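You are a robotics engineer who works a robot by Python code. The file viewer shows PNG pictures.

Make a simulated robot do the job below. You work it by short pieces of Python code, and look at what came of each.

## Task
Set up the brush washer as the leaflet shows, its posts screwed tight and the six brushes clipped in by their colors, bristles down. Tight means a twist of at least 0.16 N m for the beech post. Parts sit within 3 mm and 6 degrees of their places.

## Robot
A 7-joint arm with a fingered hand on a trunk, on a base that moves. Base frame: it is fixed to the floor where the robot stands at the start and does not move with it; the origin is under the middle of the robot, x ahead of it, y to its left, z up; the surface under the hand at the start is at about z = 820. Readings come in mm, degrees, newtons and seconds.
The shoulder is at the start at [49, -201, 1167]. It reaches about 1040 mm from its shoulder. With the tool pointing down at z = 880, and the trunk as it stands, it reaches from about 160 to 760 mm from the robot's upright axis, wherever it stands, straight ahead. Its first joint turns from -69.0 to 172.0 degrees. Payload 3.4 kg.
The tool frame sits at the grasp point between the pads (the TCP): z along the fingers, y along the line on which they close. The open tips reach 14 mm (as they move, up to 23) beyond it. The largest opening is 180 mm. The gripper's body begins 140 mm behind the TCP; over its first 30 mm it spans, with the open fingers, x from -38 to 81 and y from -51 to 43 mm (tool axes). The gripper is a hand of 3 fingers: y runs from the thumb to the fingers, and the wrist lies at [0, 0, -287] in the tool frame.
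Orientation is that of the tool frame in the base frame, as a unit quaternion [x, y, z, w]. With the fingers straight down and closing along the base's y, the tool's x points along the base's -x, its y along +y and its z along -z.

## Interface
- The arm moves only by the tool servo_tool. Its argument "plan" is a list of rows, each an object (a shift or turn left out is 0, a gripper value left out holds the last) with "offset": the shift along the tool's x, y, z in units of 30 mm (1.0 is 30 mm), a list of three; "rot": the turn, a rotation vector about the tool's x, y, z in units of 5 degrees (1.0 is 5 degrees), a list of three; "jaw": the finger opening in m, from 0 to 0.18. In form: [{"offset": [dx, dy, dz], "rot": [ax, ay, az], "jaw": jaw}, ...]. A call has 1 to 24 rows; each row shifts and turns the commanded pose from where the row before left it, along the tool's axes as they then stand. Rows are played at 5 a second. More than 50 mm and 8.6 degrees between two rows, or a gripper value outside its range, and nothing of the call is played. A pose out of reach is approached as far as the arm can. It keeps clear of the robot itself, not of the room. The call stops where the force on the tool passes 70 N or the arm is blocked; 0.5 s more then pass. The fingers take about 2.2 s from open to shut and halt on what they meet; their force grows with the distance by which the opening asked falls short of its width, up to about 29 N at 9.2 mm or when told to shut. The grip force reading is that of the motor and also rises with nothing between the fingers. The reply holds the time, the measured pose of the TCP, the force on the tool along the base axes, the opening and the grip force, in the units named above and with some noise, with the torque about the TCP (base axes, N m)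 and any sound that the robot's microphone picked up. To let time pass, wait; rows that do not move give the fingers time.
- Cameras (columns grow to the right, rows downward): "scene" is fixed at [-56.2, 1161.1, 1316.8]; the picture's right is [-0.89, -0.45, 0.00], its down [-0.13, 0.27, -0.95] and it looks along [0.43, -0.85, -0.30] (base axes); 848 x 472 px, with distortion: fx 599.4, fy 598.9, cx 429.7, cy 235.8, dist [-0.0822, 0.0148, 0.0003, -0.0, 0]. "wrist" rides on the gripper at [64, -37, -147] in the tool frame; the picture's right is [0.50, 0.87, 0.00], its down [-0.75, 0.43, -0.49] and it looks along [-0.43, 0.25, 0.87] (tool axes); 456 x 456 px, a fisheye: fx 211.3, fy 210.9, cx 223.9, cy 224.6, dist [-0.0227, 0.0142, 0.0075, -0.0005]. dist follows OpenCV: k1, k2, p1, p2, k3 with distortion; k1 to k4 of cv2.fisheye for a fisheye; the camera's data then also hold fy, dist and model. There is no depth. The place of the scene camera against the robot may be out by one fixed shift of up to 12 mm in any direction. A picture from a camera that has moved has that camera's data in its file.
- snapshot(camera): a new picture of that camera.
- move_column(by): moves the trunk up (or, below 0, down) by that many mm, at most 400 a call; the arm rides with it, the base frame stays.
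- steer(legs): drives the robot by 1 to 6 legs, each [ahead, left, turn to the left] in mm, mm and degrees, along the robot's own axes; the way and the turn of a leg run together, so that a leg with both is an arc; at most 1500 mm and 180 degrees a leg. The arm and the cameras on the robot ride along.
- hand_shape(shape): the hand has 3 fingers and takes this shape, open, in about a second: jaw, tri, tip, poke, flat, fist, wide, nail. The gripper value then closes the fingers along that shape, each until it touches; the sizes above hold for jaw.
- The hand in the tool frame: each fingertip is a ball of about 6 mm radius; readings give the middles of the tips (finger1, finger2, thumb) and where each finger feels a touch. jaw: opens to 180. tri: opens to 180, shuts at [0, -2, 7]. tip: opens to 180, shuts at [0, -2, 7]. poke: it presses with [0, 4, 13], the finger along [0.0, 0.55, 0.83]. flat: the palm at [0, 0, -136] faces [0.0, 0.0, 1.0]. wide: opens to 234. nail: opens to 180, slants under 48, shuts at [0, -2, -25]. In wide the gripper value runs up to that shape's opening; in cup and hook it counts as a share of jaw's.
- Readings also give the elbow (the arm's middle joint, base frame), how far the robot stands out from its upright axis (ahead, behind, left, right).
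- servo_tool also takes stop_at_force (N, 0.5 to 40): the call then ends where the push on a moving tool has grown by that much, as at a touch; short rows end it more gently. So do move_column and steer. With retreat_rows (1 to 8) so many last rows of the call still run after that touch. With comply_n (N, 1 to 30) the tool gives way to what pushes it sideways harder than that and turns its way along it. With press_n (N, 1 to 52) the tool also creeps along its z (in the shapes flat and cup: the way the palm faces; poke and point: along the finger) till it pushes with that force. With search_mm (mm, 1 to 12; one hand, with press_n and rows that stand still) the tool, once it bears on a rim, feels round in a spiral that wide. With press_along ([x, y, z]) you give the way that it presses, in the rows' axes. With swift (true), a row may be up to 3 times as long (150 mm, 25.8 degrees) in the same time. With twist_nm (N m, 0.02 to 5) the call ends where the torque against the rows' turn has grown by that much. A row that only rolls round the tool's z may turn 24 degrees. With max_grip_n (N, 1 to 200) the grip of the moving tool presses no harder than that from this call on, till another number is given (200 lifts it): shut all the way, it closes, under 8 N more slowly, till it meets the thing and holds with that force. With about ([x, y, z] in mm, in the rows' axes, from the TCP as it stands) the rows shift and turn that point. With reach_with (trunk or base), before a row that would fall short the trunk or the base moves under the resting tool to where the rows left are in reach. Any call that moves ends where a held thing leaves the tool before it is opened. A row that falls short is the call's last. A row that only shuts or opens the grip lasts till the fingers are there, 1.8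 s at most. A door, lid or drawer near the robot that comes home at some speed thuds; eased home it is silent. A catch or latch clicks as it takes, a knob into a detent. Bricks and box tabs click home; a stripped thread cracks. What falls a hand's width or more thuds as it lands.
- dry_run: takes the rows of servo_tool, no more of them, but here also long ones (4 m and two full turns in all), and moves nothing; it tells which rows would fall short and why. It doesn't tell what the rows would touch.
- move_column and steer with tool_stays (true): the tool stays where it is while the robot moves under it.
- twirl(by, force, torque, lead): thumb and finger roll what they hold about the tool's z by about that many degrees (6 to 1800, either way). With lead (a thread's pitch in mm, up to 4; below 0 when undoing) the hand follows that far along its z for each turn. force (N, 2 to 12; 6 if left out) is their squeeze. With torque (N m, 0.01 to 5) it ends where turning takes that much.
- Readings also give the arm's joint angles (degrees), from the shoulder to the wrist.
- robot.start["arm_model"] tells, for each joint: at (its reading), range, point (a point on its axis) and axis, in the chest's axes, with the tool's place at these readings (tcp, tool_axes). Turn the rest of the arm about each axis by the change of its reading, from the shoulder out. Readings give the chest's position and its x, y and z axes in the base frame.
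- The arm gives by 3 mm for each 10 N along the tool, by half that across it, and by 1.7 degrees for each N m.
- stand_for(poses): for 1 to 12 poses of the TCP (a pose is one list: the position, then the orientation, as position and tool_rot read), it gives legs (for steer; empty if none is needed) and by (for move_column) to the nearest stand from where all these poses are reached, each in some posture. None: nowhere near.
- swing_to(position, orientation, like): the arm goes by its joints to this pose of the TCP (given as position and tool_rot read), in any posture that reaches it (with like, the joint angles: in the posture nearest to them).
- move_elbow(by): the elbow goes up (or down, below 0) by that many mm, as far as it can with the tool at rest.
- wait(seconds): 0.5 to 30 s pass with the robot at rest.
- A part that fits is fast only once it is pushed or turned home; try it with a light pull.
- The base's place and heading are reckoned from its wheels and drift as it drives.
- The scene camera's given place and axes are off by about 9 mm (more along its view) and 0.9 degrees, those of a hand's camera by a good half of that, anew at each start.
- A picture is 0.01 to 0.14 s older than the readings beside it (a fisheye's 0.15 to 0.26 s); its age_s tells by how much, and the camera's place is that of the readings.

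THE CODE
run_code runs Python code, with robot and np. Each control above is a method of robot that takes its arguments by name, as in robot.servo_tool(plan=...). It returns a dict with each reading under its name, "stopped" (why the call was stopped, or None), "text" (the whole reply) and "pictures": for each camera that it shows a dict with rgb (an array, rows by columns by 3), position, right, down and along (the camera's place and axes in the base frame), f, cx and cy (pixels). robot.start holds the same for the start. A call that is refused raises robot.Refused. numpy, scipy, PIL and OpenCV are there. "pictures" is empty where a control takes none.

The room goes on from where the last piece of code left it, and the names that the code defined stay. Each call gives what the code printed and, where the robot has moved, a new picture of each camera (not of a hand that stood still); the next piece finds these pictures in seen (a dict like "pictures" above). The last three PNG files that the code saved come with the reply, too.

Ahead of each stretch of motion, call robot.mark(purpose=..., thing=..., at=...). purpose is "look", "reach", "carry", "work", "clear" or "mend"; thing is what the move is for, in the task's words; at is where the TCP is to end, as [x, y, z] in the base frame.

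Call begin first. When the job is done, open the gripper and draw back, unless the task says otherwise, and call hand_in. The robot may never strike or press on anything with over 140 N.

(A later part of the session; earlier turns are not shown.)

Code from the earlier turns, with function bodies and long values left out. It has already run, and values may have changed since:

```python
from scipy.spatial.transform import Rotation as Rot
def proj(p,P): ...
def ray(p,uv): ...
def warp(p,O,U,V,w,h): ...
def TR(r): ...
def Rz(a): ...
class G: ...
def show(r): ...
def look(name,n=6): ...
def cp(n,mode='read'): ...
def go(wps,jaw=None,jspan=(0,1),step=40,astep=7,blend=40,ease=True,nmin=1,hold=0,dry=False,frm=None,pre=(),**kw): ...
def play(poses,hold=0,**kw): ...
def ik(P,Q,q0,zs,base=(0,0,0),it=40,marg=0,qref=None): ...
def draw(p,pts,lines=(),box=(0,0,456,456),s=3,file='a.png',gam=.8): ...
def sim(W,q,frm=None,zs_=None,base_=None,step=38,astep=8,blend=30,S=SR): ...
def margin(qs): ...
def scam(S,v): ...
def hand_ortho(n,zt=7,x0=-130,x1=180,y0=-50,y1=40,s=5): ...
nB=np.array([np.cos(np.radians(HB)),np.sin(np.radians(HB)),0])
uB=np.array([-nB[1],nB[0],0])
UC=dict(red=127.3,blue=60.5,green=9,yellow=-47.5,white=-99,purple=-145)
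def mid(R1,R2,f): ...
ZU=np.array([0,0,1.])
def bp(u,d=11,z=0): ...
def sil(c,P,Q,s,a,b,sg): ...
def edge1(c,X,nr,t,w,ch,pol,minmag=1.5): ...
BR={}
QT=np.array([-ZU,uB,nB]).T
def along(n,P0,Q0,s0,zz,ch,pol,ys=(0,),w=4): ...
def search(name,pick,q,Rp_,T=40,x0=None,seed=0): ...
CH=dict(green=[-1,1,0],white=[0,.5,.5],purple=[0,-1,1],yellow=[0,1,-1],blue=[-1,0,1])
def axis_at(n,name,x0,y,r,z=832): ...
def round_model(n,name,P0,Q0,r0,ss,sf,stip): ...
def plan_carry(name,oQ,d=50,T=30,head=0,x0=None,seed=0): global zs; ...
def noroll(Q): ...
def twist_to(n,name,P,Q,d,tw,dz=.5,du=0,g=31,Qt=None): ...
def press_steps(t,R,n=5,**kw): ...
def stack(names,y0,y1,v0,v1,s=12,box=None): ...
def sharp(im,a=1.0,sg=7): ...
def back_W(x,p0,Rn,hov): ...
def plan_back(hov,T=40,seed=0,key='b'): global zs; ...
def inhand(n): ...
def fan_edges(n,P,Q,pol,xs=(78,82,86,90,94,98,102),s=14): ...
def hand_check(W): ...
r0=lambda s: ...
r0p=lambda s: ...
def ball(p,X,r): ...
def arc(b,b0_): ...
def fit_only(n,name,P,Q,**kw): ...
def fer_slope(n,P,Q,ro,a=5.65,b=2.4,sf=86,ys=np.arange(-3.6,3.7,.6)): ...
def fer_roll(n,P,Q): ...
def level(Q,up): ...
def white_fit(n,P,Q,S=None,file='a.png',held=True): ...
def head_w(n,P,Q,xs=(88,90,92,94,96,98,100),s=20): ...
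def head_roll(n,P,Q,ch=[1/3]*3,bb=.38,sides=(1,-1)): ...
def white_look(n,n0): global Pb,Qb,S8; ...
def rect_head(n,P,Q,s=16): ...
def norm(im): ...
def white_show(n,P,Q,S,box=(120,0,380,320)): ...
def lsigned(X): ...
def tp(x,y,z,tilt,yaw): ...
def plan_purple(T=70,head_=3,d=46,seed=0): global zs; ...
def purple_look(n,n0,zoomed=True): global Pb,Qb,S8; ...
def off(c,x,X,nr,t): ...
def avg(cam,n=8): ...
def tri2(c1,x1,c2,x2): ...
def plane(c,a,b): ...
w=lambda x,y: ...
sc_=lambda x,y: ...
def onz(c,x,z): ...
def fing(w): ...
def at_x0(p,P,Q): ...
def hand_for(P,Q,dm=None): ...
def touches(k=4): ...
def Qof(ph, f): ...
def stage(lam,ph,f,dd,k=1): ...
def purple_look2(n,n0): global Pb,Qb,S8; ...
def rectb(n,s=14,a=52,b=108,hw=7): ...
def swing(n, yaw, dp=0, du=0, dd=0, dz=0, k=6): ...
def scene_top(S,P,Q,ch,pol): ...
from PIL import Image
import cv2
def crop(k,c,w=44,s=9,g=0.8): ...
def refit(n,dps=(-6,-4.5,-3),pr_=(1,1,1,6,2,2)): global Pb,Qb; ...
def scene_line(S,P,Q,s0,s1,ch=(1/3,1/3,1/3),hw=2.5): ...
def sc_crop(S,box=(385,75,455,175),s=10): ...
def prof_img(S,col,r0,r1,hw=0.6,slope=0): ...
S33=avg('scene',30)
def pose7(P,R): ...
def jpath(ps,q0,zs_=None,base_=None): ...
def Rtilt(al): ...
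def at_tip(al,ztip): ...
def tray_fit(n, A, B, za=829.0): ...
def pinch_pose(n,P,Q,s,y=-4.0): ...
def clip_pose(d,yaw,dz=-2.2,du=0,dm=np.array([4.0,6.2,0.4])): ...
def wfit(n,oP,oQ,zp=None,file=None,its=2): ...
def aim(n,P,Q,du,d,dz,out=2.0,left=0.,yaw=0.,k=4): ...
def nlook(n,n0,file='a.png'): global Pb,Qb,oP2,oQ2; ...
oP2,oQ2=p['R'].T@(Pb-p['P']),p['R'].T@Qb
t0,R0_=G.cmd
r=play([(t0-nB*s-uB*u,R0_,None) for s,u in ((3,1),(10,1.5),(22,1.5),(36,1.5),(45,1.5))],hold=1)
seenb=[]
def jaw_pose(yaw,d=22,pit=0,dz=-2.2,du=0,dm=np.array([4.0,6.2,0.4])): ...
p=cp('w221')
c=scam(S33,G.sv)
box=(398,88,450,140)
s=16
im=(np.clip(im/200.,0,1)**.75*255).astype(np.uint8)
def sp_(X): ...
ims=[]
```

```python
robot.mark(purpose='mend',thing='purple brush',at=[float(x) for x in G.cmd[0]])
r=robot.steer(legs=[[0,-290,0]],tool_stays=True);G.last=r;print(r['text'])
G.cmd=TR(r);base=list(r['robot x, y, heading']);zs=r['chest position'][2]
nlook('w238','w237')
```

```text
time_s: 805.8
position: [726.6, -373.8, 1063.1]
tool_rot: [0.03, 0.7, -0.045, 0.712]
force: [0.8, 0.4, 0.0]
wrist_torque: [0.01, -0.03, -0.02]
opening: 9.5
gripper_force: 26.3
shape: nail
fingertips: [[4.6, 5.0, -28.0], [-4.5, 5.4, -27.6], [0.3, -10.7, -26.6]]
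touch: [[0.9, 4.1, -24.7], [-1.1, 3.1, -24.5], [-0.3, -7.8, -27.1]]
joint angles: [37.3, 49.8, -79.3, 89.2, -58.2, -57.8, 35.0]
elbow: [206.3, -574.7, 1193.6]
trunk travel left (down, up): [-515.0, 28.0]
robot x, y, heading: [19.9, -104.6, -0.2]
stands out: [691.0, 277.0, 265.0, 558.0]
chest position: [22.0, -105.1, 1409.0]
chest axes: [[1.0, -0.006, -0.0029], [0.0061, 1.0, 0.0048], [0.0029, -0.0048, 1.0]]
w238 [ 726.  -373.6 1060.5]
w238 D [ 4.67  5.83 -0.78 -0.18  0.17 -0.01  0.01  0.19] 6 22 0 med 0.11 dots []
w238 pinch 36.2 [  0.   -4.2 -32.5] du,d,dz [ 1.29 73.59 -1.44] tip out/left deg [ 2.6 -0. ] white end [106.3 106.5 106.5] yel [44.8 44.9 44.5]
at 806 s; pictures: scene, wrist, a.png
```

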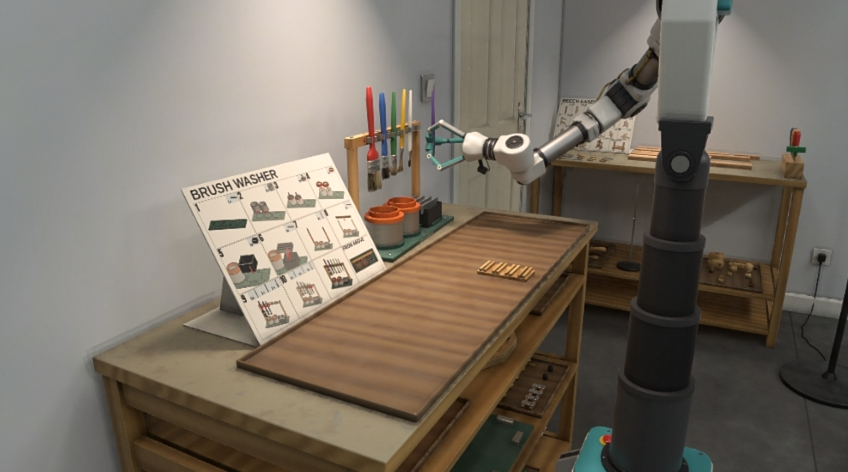

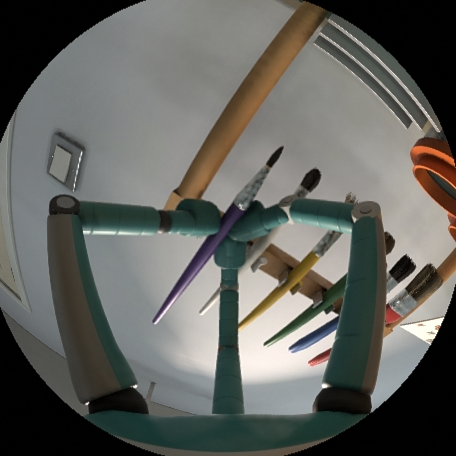

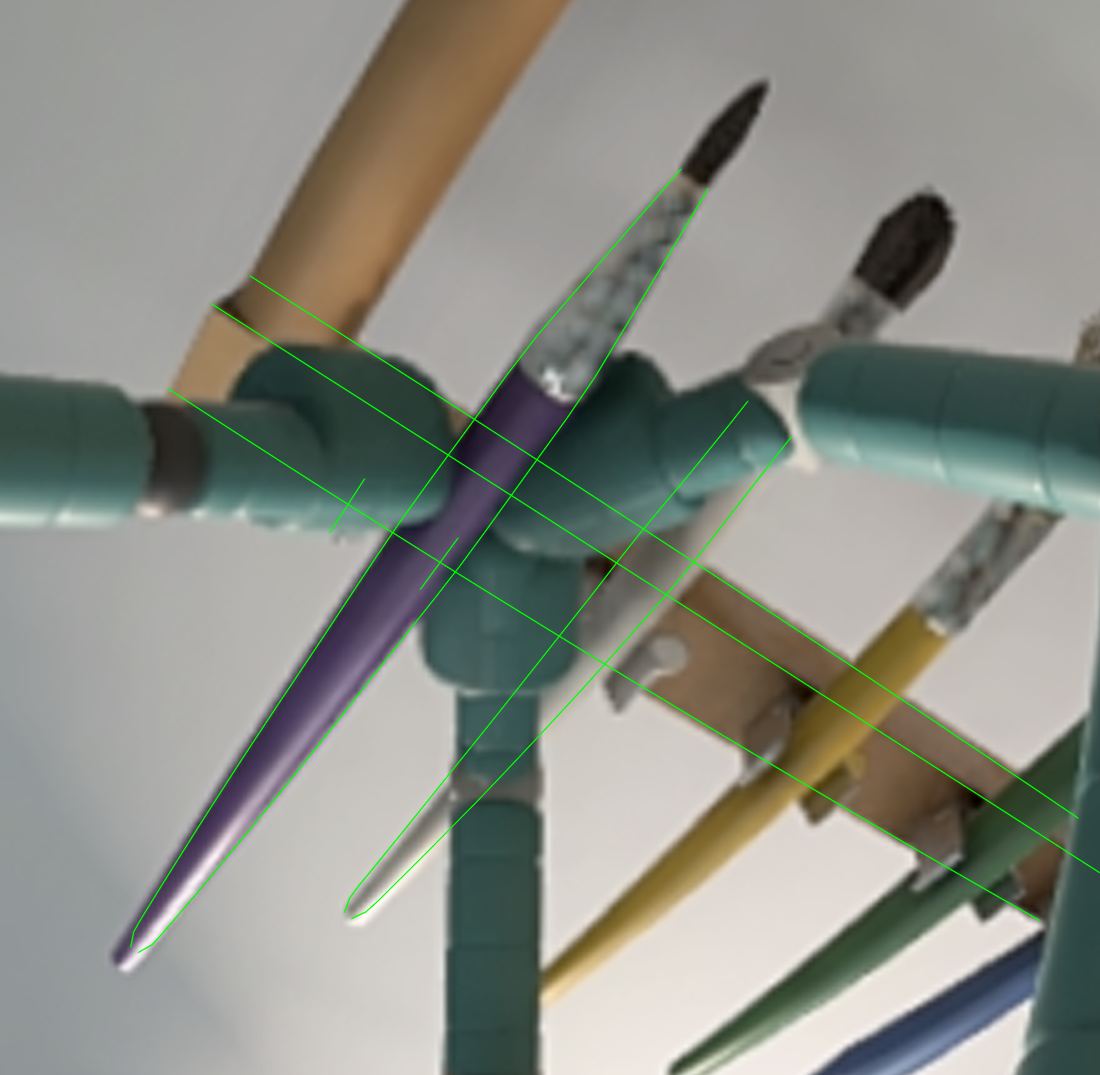

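```python
hd=0
t0,R0_=G.cmd;RL=Rtilt(87.5);tL=np.array([473,-310,817.])
WL=[(t0-nB*50,R0_),(np.array([570,-340,1005.]),mid(R0_,RL,.42)),(np.array([480,-313,875.]),mid(R0_,RL,.92)),(tL,RL)]
ps,qs,e=sim(WL,G.last['joint angles'],step=38,astep=7.5)
for a,q in zip(ps,qs[1:]): print(a[0].round(),(a[0]+a[1]@(oP2-oQ2[:,0]*107)).round(),(a[0]+a[1]@(oP2+oQ2[:,0]*104)).round(),q.round())
print(e,margin(qs))
go(WL,step=38,astep=7.5,blend=30,dry=True)
```

```text
[ 707. -375. 1063.] [ 686. -375. 1206.] [ 677. -375.  995.] [ 36.  51. -79.  92. -58. -60.  35.]
[ 676. -375. 1060.] [ 661. -375. 1204.] [ 644. -374.  993.] [ 34.  54. -80.  98. -57. -62.  32.]
[ 654. -369. 1051.] [ 653. -370. 1195.] [ 615. -368.  988.] [ 33.  56. -80. 105. -50. -62.  26.]
[ 633. -362. 1040.] [ 651. -364. 1183.] [ 587. -361.  982.] [ 33.  58. -81. 111. -41. -62.  20.]
[ 613. -355. 1029.] [ 648. -358. 1169.] [ 560. -354.  977.] [ 33.  60. -81. 117. -32. -64.  13.]
[ 593. -348. 1018.] [ 645. -352. 1153.] [ 534. -347.  973.] [ 34.  61. -82. 122. -23. -66.   8.]
[ 574. -341. 1005.] [ 642. -346. 1133.] [ 510. -340.  968.] [ 36.  61. -83. 126. -14. -68.   3.]
[ 558. -336.  988.] [ 641. -341. 1106.] [ 490. -335.  958.] [ 37.  61. -83. 128.  -5. -69.  -1.]
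[ 544. -332.  967.] [ 640. -338. 1074.] [ 473. -331.  946.] [ 39.  61. -83. 128.   4. -71.  -4.]
[ 529. -328.  946.] [ 638. -334. 1041.] [ 456. -327.  935.] [ 41.  60. -83. 128.  13. -72.  -8.]
[ 515. -324.  926.] [ 635. -329. 1006.] [ 441. -323.  923.] [ 43.  58. -83. 127.  22. -73. -11.]
[ 501. -319.  905.] [ 630. -325.  971.] [ 427. -319.  911.] [ 44.  57. -83. 125.  31. -74. -14.]
[ 487. -315.  884.] [ 623. -320.  933.] [ 415. -316.  899.] [ 46.  55. -83. 122.  40. -75. -17.]
[ 478. -312.  855.] [ 618. -317.  891.] [ 407. -313.  878.] [ 46.  52. -84. 117.  45. -75. -20.]
[ 474. -311.  829.] [ 616. -315.  857.] [ 405. -312.  855.] [ 46.  50. -84. 113.  48. -73. -23.]
[ 473. -310.  817.] [ 616. -315.  841.] [ 405. -311.  845.] [ 45.  49. -85. 110.  50. -73. -24.]
0.28275812613531076 [ 99.  72.  62.  16. 106.  40. 137.]
16 every row is in reach
at 806 s; pictures: scene, wrist
```

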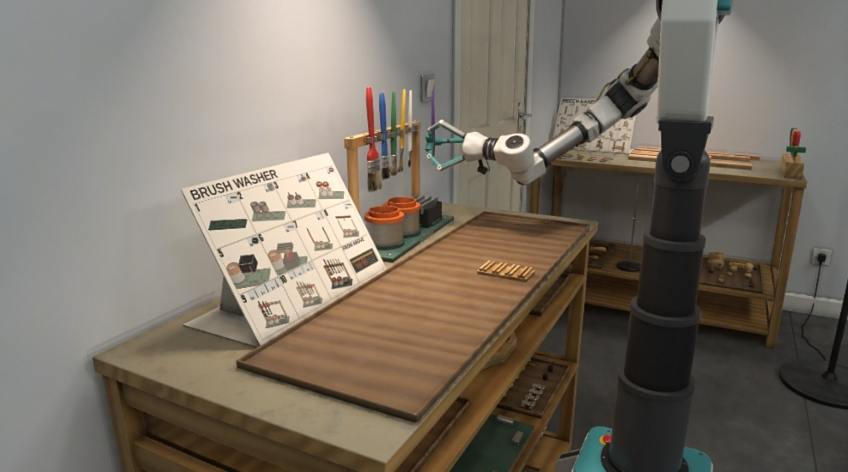

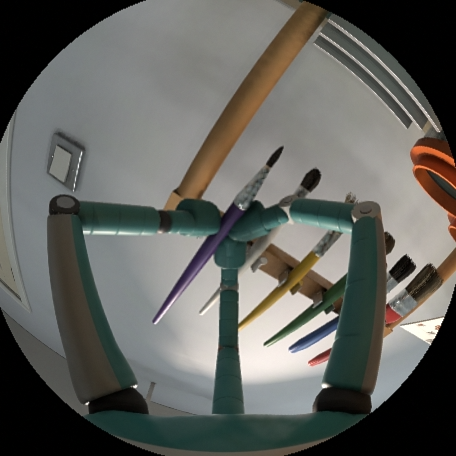

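```python
RL=Rtilt(86);tL=np.array([473,-310,818.])
WL=[(t0-nB*50,R0_),(np.array([570,-340,1005.]),mid(R0_,RL,.42)),(np.array([480,-313,875.]),mid(R0_,RL,.92)),(tL,RL)]
robot.mark(purpose='mend',thing='purple brush',at=[473.,-310.,808.])
r=go(WL,step=38,astep=7.5,blend=30,hold=1)
look('w239',8);p=cp('w239')
L=[[np.array([x,y,z]) for y in np.linspace(-380,-240,10)] for x,z in((601,825),(601,832.5),(605.5,832.5))]
draw(p,[],L,box=(100,120,320,380),s=4,file='a.png')
```

```text
t 809.5 p [ 473.1 -310.3  816.8] z [ 0.074  0.    -0.997] y [0. 1. 0.] F [0.2, 0.3, 0.8] T [0.02, -0.01, 0.0] open 9.5 gf 26.3 stop None
   q [45.6, 50.3, -86.2, 111.9, 47.1, -71.8, -22.6] tips [[4.6, 5.0, -28.0], [-4.5, 5.4, -27.6], [0.3, -10.7, -26.6]] {'touch': [[1.2, 4.5, -25.0], [-2.2, 4.6, -24.7], [-0.5, -8.4, -27.4]]}
   err [ 0.1 -0.3 -1.2] [-0.   -0.24 -0.  ]
w239 [ 473.6 -310.3  816. ]
at 810 s; pictures: scene, wrist, a.png
```

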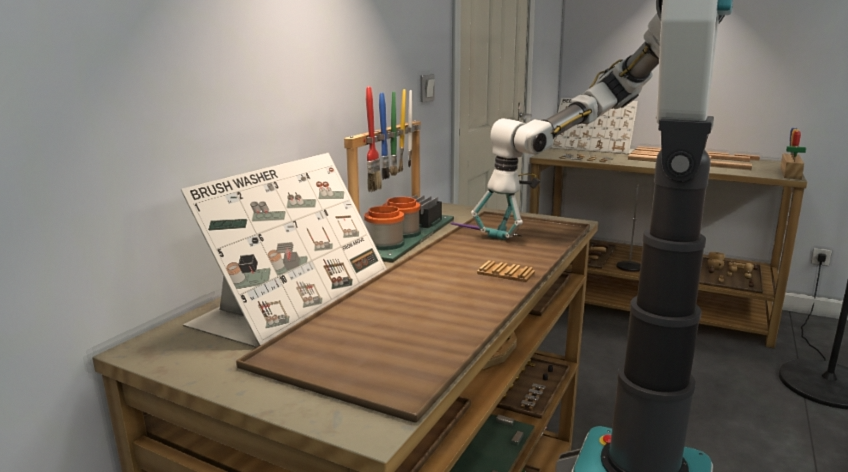

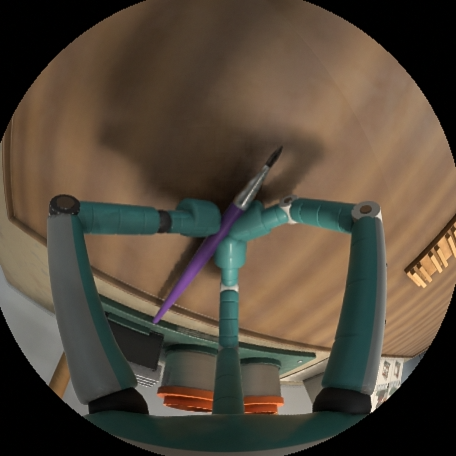

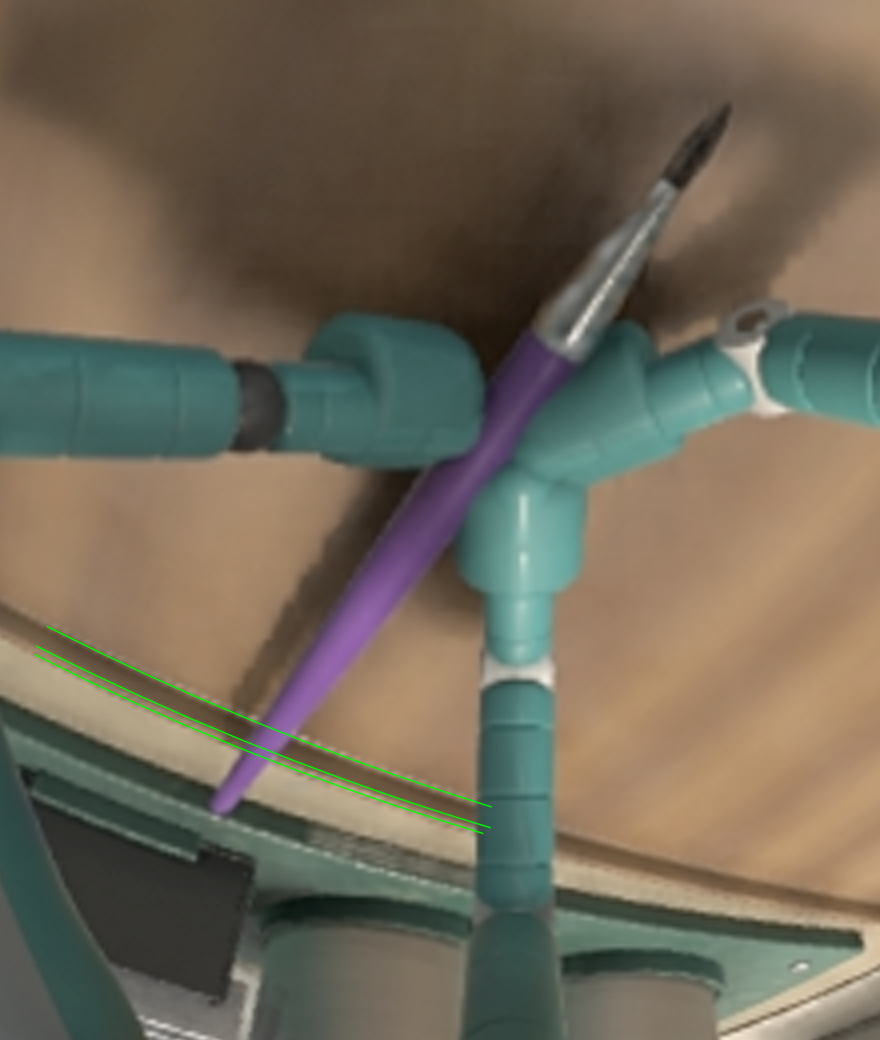

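```python
t0,R0_=G.cmd
r=play([(t0-ZU*z,R0_,None) for z in (3,5.5,7.5,9,10.5,12,13.5)],stop_at_force=2.0)
if r['stopped'] or r['force'][2]>1.5:
    t1=np.r_[t0[:2],r['position'][2]+0.6];G.cmd=(G.cmd[0],R0_)
    r=play([(t1,R0_,None),(t1,R0_,.016),(t1,R0_,.026)],hold=2)
    print(r.get('heard'))
look('w240',8);p=cp('w240')
draw(p,[],L,box=(100,120,320,380),s=4,file='a.png')
Image.fromarray(hand_ortho('w240',zt=p['P'][2]-831,x0=-160,x1=100)).save('c.png')
```

```text
t 811.5 p [ 473.7 -311.4  805.2] z [ 0.074  0.    -0.997] y [0. 1. 0.] F [-1.0, -0.6, 0.6] T [-0.04, 0.02, -0.01] open 9.2 gf 26.1 stop stopped in row 7: the force on the tool changed by as much as was asked; the commanded pose now lies on the row's line, as far along as the tool got
   q [44.9, 49.7, -86.4, 110.5, 46.5, -70.8, -22.9] tips [[4.6, 5.0, -28.0], [-4.5, 5.4, -27.6], [0.3, -10.7, -26.6]] {'touch': [[0.9, 4.6, -24.8], [-2.0, 3.7, -24.2], [0.0, -9.3, -27.3]]}
   err [ 0.7 -1.4  0. ] [-0.   -0.24 -0.  ]
t 813.7 p [ 474.2 -311.6  808.4] z [ 0.074  0.    -0.997] y [-0.002  1.    -0.   ] F [0.1, 0.1, 1.7] T [-0.06, 0.0, -0.01] open 25.1 gf 0.0 stop None
   q [44.9, 49.9, -86.3, 110.8, 46.5, -70.9, -22.8] tips [[15.9, 10.2, -25.6], [-17.2, 9.7, -24.6], [0.0, -18.1, -25.5]] {'mean force': [0.05, -0.21, 1.06], 'touch': [[17.5, 9.5, -18.9], None, [3.6, -18.0, -17.3]]}
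   err [ 1.2 -1.6  2.6] [-0.   -0.24  0.11]
None
w240 [ 473.2 -311.2  807.5]
at 814 s; pictures: scene, wrist, a.png, c.png
```

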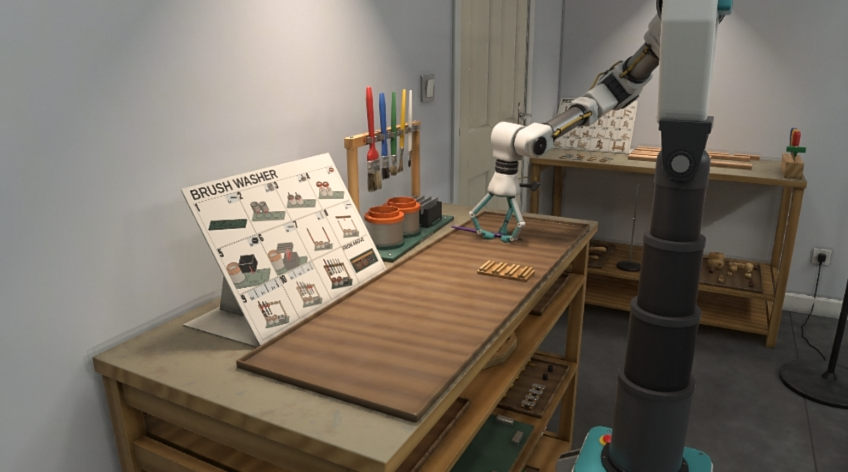

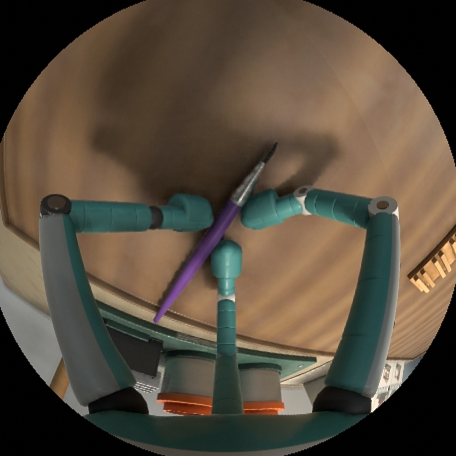

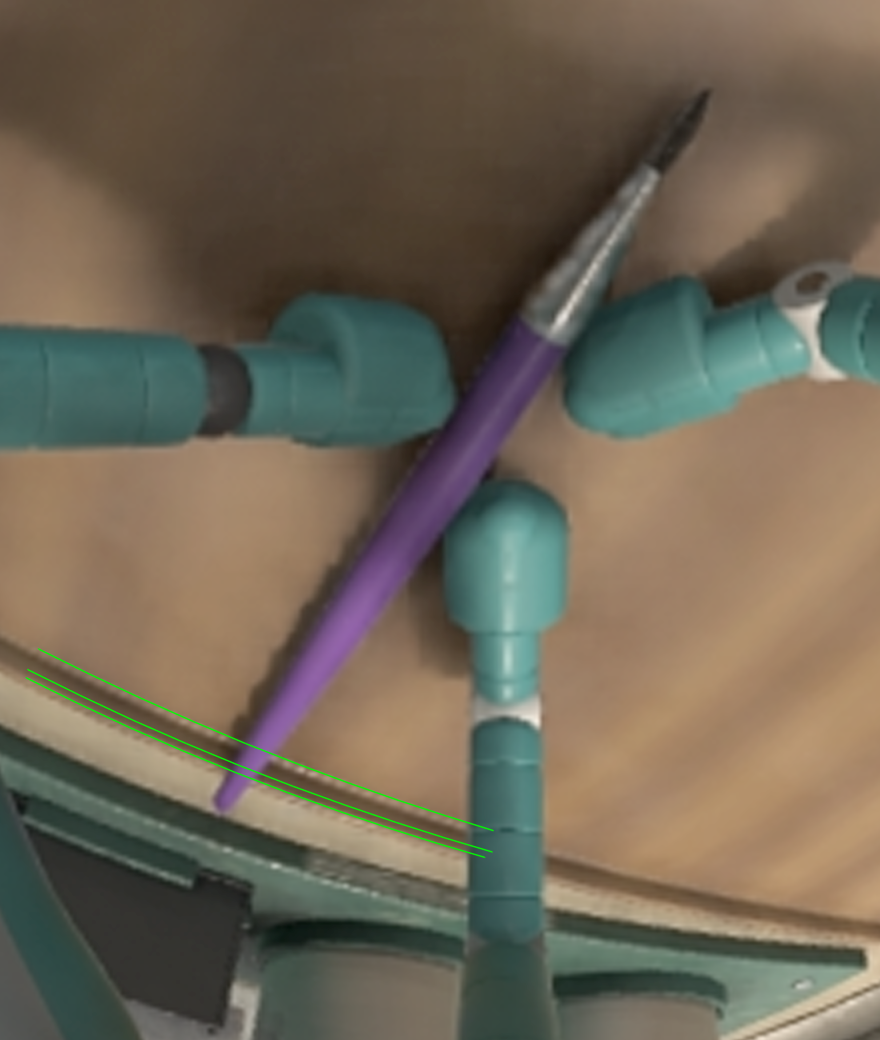

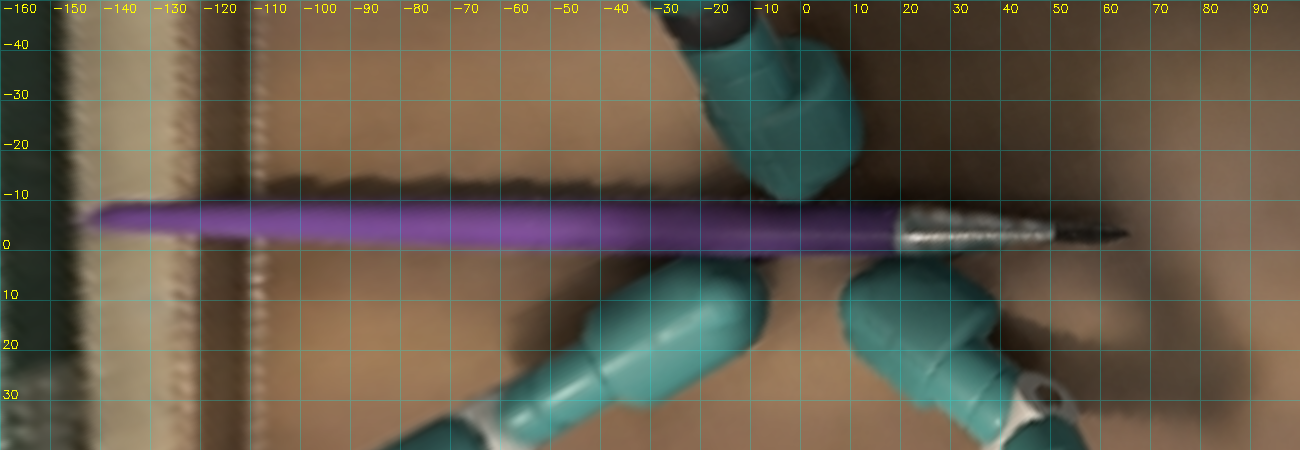

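```python
t0,R0_=G.cmd
Rv=Rtilt(88)
tU=np.array([530.,-311.,880.])
robot.mark(purpose='reach',thing='purple brush',at=[548.,-311.,840.])
ps=[(t0+ZU*5,R0_,.028),(t0+ZU*16,R0_,None),(t0+[10,0,36],mid(R0_,Rv,.3),None),(t0+[30,0,57],mid(R0_,Rv,.6),.04),(tU-[8,0,4],Rv,.06),(tU,Rv,.08)]
r=play(ps)
r=robot.hand_shape(shape='jaw');show(r);G.last=r;G.jaw=.18
look('w241',10);p=cp('w241');S35=avg('scene',10)
Image.fromarray(hand_ortho('w241',zt=p['P'][2]-832.5,x0=-110,x1=150)).save('c.png')
draw(p,[],L,box=(120,60,340,320),s=4,file='a.png')
```

```text
t 815.6 p [ 531.1 -313.1  880.4] z [ 0.034  0.002 -0.999] y [-0.     1.     0.002] F [-1.0, -0.6, -0.9] T [-0.05, 0.0, -0.01] open 78.9 gf 0.1 stop None
   q [53.6, 47.9, -81.4, 108.3, 59.1, -79.1, -28.9] tips [[39.9, 23.0, 6.9], [-40.4, 23.3, 6.8], [0.7, -45.1, 5.7]] {}
   err [ 1.1 -2.1  0.4] [0.11 0.05 0.  ]
t 816.5 p [ 531.  -313.   880.3] z [ 0.034  0.002 -0.999] y [-0.     1.     0.002] F [0.1, 0.1, 0.0] T [0.01, -0.01, 0.01] open 179.7 gf 0.1 stop None
   q [53.6, 48.0, -81.4, 108.3, 59.0, -79.0, -28.9] tips [[82.7, 48.4, 7.8], [-83.0, 48.1, 8.1], [0.4, -96.0, 8.0]] {}
w241 [ 530.5 -312.8  879.8]
at 816 s; pictures: scene, wrist, c.png, a.png
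```

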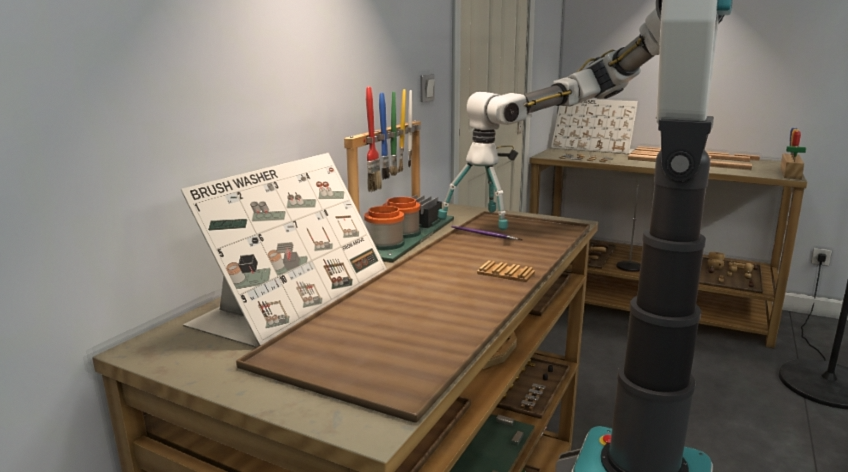

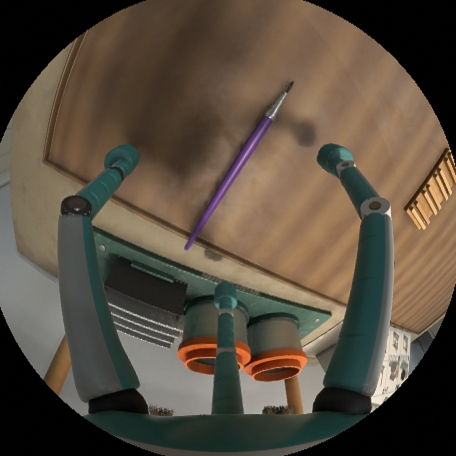

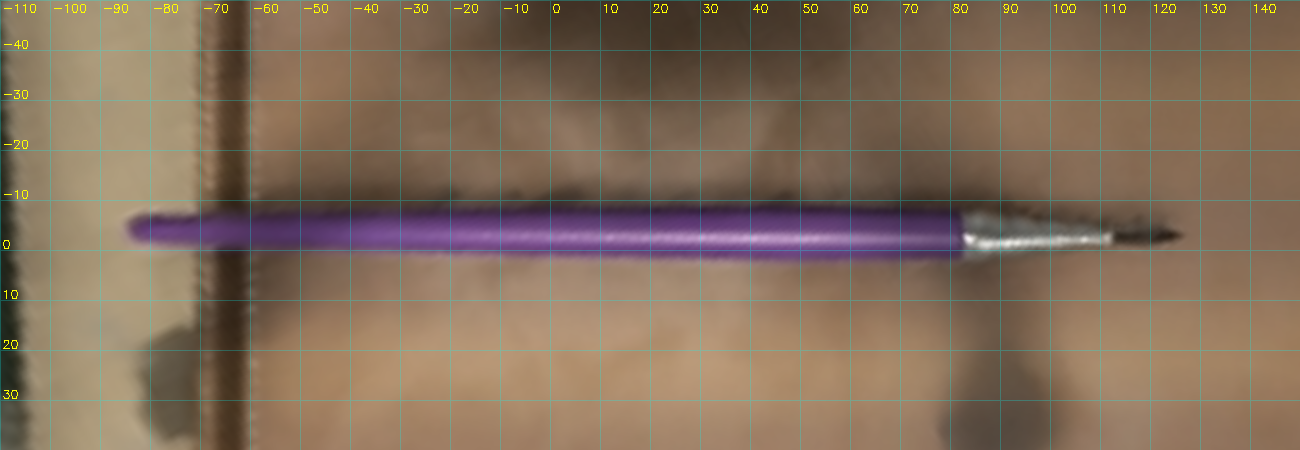

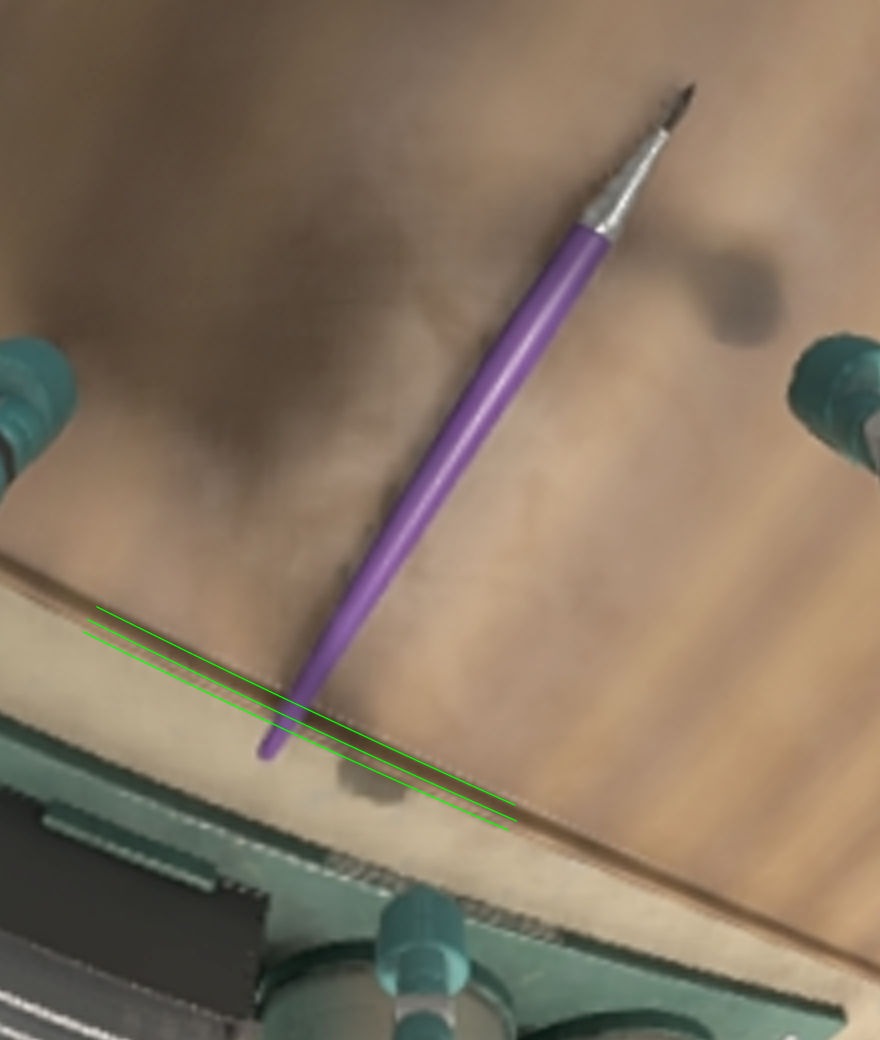

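```python
def rim_fit(n,P,Q,skip=()):
    p=cp(n)
    for it in range(3):
        rows=[]
        for s_ in (-84,-76,-70,-62,-54,-46,-38,-30,-20,-10,0,10,20,30,40,50,55):
            if any(a<s_<b for a,b in skip): continue
            r_=np.interp(s_,BR['purple']['s'],BR['purple']['a']);e=[]
            for sg in(1,-1):
                X,nr=sil(p,P,Q,s_,r_,r_,sg);u=edge1(p,X,nr,Q[:,0],3.0,CH['purple'],-1)
                e.append(np.nan if u is None else off(p,u,X,nr,Q[:,0])*np.sign(nr@Q[:,1]))
            rows.append((s_,np.mean(e)))
        rows=np.array(rows);ok=np.isfinite(rows[:,1]);k=np.polyfit(rows[ok,0],rows[ok,1],1)
        P=P+Q[:,1]*k[1];Q=Rot.from_rotvec(Q[:,2]*k[0]).as_matrix()@Q
        f=np.nanmean(along(n,P,Q,59.1,-4.5,CH['purple'],-1,(-1.5,0,1.5)))
        if np.isfinite(f): P=P+Q[:,0]*(f-59.1)
    d=p['R'].T@Q[:,0]
    print(n,'middle',P.round(1),'angles',np.degrees([d[1],d[2]]).round(2),'pinch',at_x0(p,P,Q),'res',np.nanstd(rows[:,1]).round(2),ok.sum(),'top',along(n,P,Q,-107,0,CH['purple'],1))
    return P,Q
p=cp('w241');Q0=Rtilt(87.9);P0=p['P']+p['R']@[23.2,-3.5,47];P0[2]=831.7
Pt,Qt_=rim_fit('w241',P0,Q0)
tP=Pt+Qt_@[-38,3.8,-6.6];RP=Qt_;print(tP)
t0,R0_=G.cmd
ps=[]
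for i in range(1,10):
    f=i/9;g=f*f*(3-2*f)
    ps.append((np.r_[t0[:2]+(tP[:2]+[0,1]-t0[:2])*g,t0[2]-20*f*f],mid(R0_,RP,g),max(.028,.18-.152*i/8)))
ps+=[(np.r_[tP[:2]+[0,1],z],RP,None) for z in (854,849,847)]
r=play(ps,hold=1)
look('w242',10)
Pt,Qt_=rim_fit('w242',Pt,Qt_,skip=[(-75,-5)])
Image.fromarray(hand_ortho('w242',zt=cp('w242')['P'][2]-833,x0=-110,x1=150)).save('c.png')
```

```text
w241 middle [ 509.2 -316.6  831.7] angles [0.33 0.18] pinch (np.float64(-23.2), array([ 0. , -3.5, 47.4])) res 0.11 17 top [-107.2]
[ 546.98090239 -313.06639618  839.69021485]
t 819.9 p [ 546.3 -312.8  847.9] z [ 0.034  0.002 -0.999] y [-0.     1.     0.002] F [0.7, -0.3, 0.0] T [-0.02, 0.0, -0.02] open 28.1 gf 0.1 stop None
   q [52.2, 44.8, -82.1, 101.5, 57.9, -76.0, -31.5] tips [[17.4, 10.1, 7.7], [-17.6, 10.4, 7.1], [0.0, -19.9, 6.8]] {}
   err [-0.7 -0.7  0.9] [0.1  0.15 0.41]
w242 [ 546.6 -312.   847.7]
w242 middle [ 508.9 -316.2  831.7] angles [0.42 0.1 ] pinch (np.float64(-38.1), array([ 0. , -3.6, 14.6])) res 0.15 9 top [-105.8]
at 820 s; pictures: scene, wrist, c.png
```

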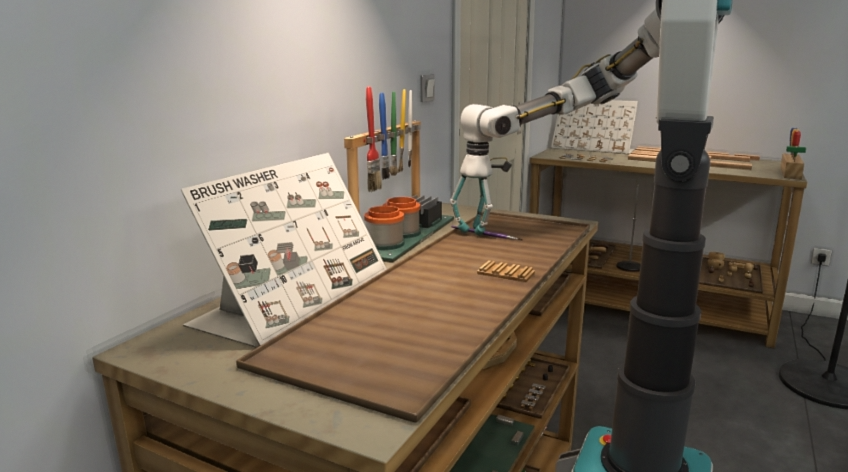

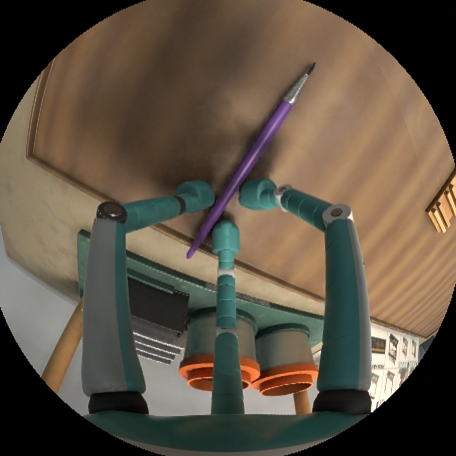

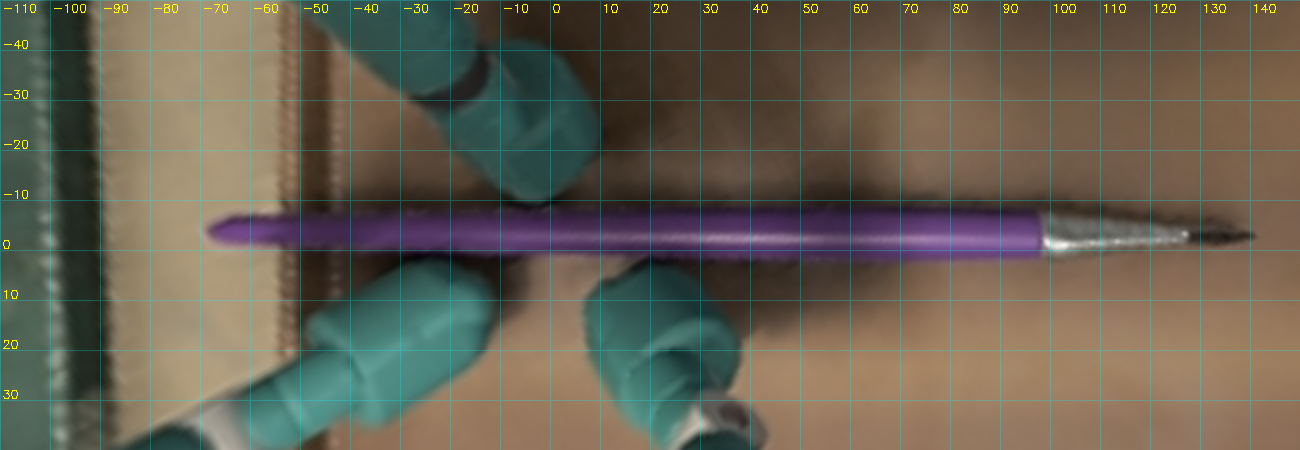

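```python
t0,R0_=G.cmd
r=play([(t0-ZU*z,R0_,None) for z in (3,5.2,6.8,8,9.2,10.4)],stop_at_force=2.0)
print(r['stopped'],r['force'],r['touch'])
t1=np.r_[t0[:2],r['position'][2]+0.3];G.cmd=(G.cmd[0],R0_)
r=play([(t1,R0_,None),(t1,R0_,0.)],hold=4,max_grip_n=10)
look('w243',10)
Image.fromarray(hand_ortho('w243',zt=6.5,x0=-110,x1=150)).save('c.png')
```

```text
t 821.7 p [ 546.4 -313.6  840.3] z [ 0.034  0.002 -0.999] y [-0.     1.     0.002] F [-0.8, 1.2, 2.2] T [0.02, 0.06, 0.0] open 28.2 gf 0.1 stop stopped in row 6: the force on the tool changed by as much as was asked; the commanded pose now lies on the row's line, as far along as the tool got
   q [51.6, 44.5, -82.3, 100.6, 57.4, -75.1, -31.8] tips [[17.4, 10.1, 7.7], [-17.6, 10.4, 7.1], [0.7, -21.4, 7.2]] {'touch': [[19.1, 7.0, 14.1], None, None]}
   err [-0.6 -1.5  0. ] [0.1  0.15 0.41]
stopped in row 6: the force on the tool changed by as much as was asked; the commanded pose now lies on the row's line, as far along as the tool got [-0.8, 1.2, 2.2] [[19.1, 7.0, 14.1], None, None]
t 824.1 p [ 546.4 -313.3  839.6] z [ 0.034  0.002 -0.999] y [-0.     1.     0.002] F [-0.7, -0.2, 0.1] T [0.02, 0.0, 0.03] open 4.2 gf 0.0 stop None
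   q [51.6, 44.4, -82.3, 100.6, 57.3, -75.2, -31.7] tips [[4.9, 1.8, 7.3], [-5.5, 1.7, 7.2], [0.0, -8.6, 6.1]] {'mean force': [-0.04, 0.3, 0.88]}
   err [-0.6 -1.2 -1. ] [0.1  0.15 0.41]
w243 [ 547.4 -312.4  839.9]
at 824 s; pictures: scene, wrist, c.png
```

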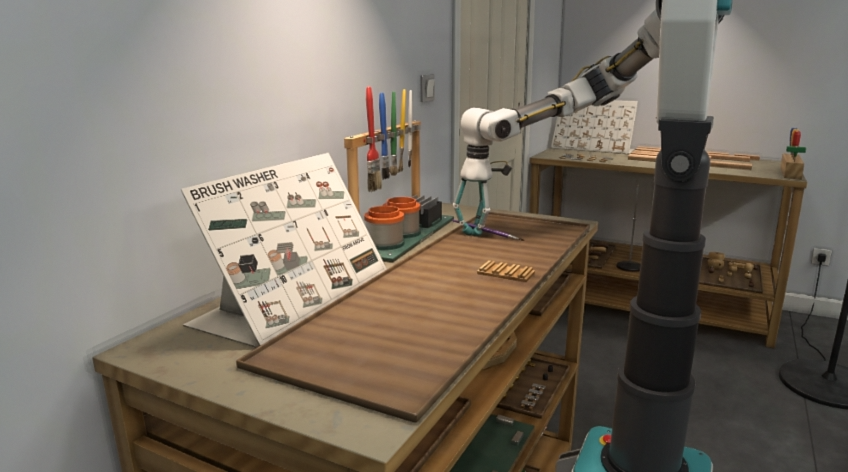

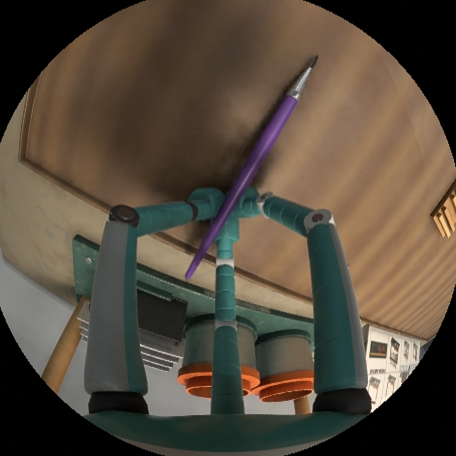

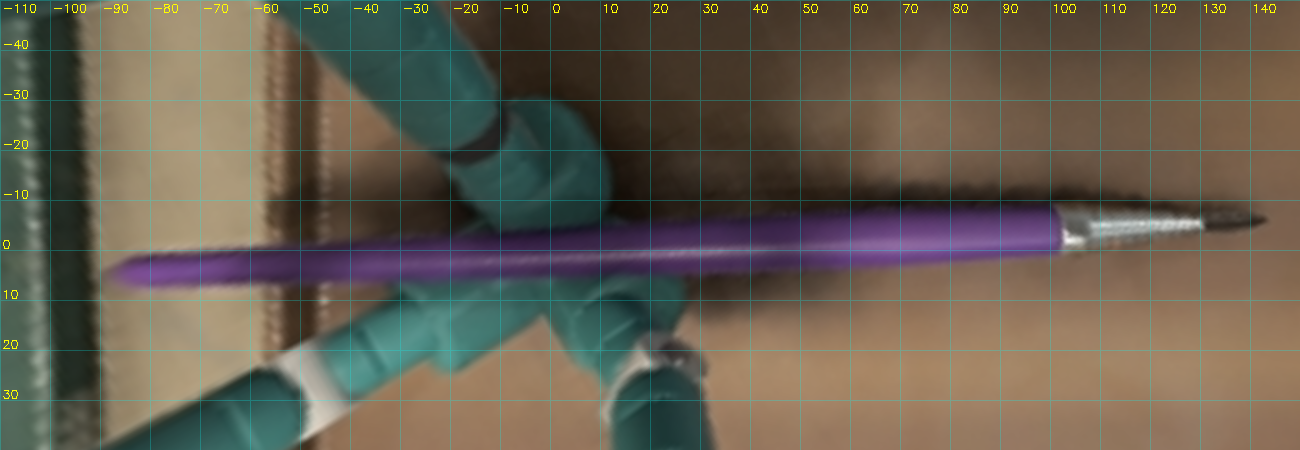

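```python
t1,R0_=G.cmd
robot.mark(purpose='mend',thing='purple brush',at=[float(t1[0]),float(t1[1]),842.])
r=play([(t1+ZU*.6*i,R0_,j) for i,j in enumerate((.008,.013,.018,.024,.029))],hold=3)
print(r.get('heard'))
look('w244',10)
Pt,Qt_=rim_fit('w244',Pt,Qt_,skip=[(-75,-5)])
Image.fromarray(hand_ortho('w244',zt=cp('w244')['P'][2]-833.5,x0=-110,x1=150)).save('c.png')
```

```text
t 826.9 p [ 546.8 -314.9  840.8] z [ 0.034  0.002 -0.999] y [-0.     1.     0.002] F [-0.3, 0.6, -0.1] T [0.02, -0.01, -0.02] open 28.2 gf 0.1 stop None
   q [51.8, 44.5, -82.2, 100.7, 57.5, -75.4, -31.8] tips [[19.2, 9.8, 7.2], [-18.0, 11.3, 7.1], [0.6, -20.6, 7.1]] {'mean force': [0.0, -0.24, -0.1]}
   err [-0.2 -2.8 -2.2] [0.1  0.15 0.41]
None
w244 [ 546.9 -312.9  841.9]
w244 middle [ 505.5 -315.2  831.6] angles [-0.66  0.17] pinch (np.float64(-41.7), array([ 0. , -0.5,  8.1])) res 0.09 9 top [-107.8]
at 827 s; pictures: scene, wrist, c.png
```

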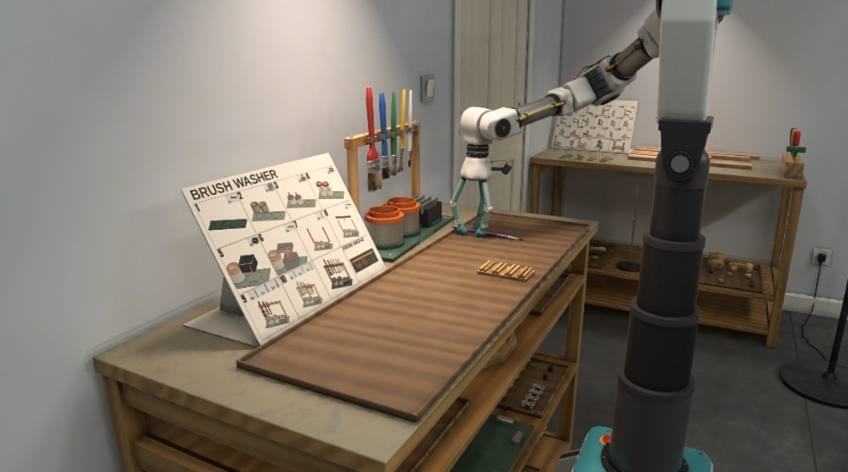

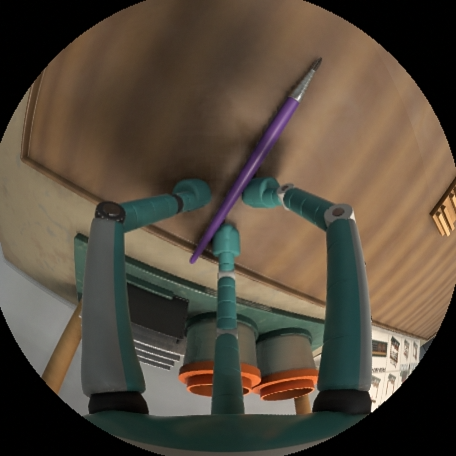

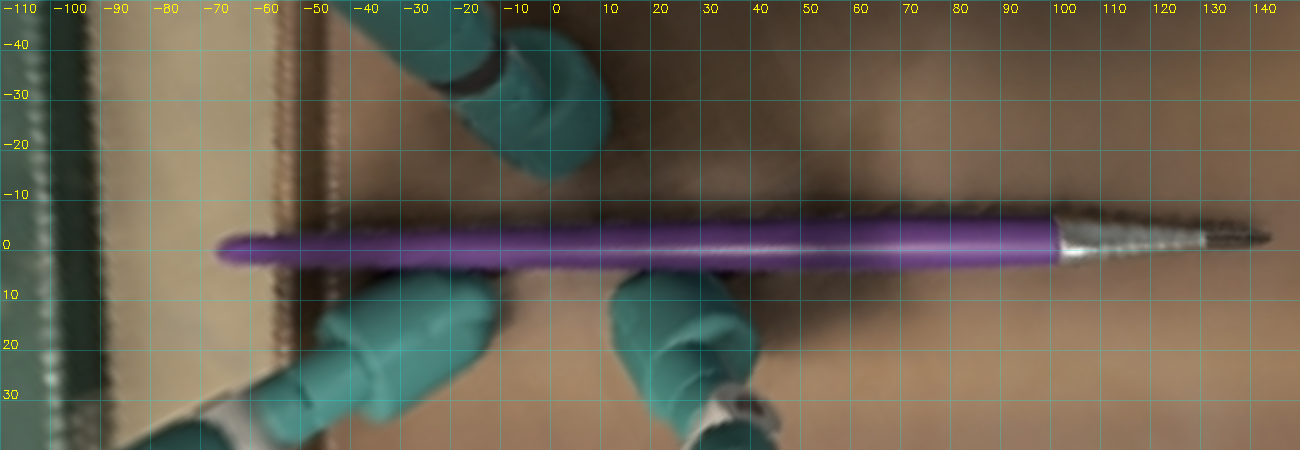

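```python
t0,R0_=G.cmd
t1=t0+R0_[:,1]*2.6+R0_[:,0]*3.0;t1[2]=843.6
r=play([(t0+(t1-t0)*.6,R0_,.027),(t1,R0_,.025)],hold=2)
look('w245',8);Pt,Qt_=rim_fit('w245',Pt,Qt_,skip=[(-75,-5)])
Image.fromarray(hand_ortho('w245',zt=cp('w245')['P'][2]-833.5,x0=-110,x1=150)).save('c.png')
```

```text
t 827.8 p [ 544.4 -311.3  844. ] z [ 0.034  0.002 -0.999] y [-0.     1.     0.002] F [0.5, -0.3, 0.1] T [0.02, 0.01, -0.01] open 24.0 gf 0.1 stop None
   q [51.6, 44.5, -82.2, 101.5, 57.2, -75.7, -31.2] tips [[16.0, 8.8, 7.4], [-15.9, 10.5, 8.2], [-0.4, -19.1, 6.8]] {'mean force': [-0.32, -0.02, 0.01]}
   err [ 0.4 -1.9  0.4] [0.1  0.15 0.41]
w245 [ 545.2 -309.3  843.7]
w245 middle [ 506.2 -313.6  831.6] angles [-0.62  0.16] pinch (np.float64(-39.1), array([ 0. , -2.5, 10.7])) res 0.08 9 top [-109.6]
at 828 s; pictures: scene, wrist, c.png
```

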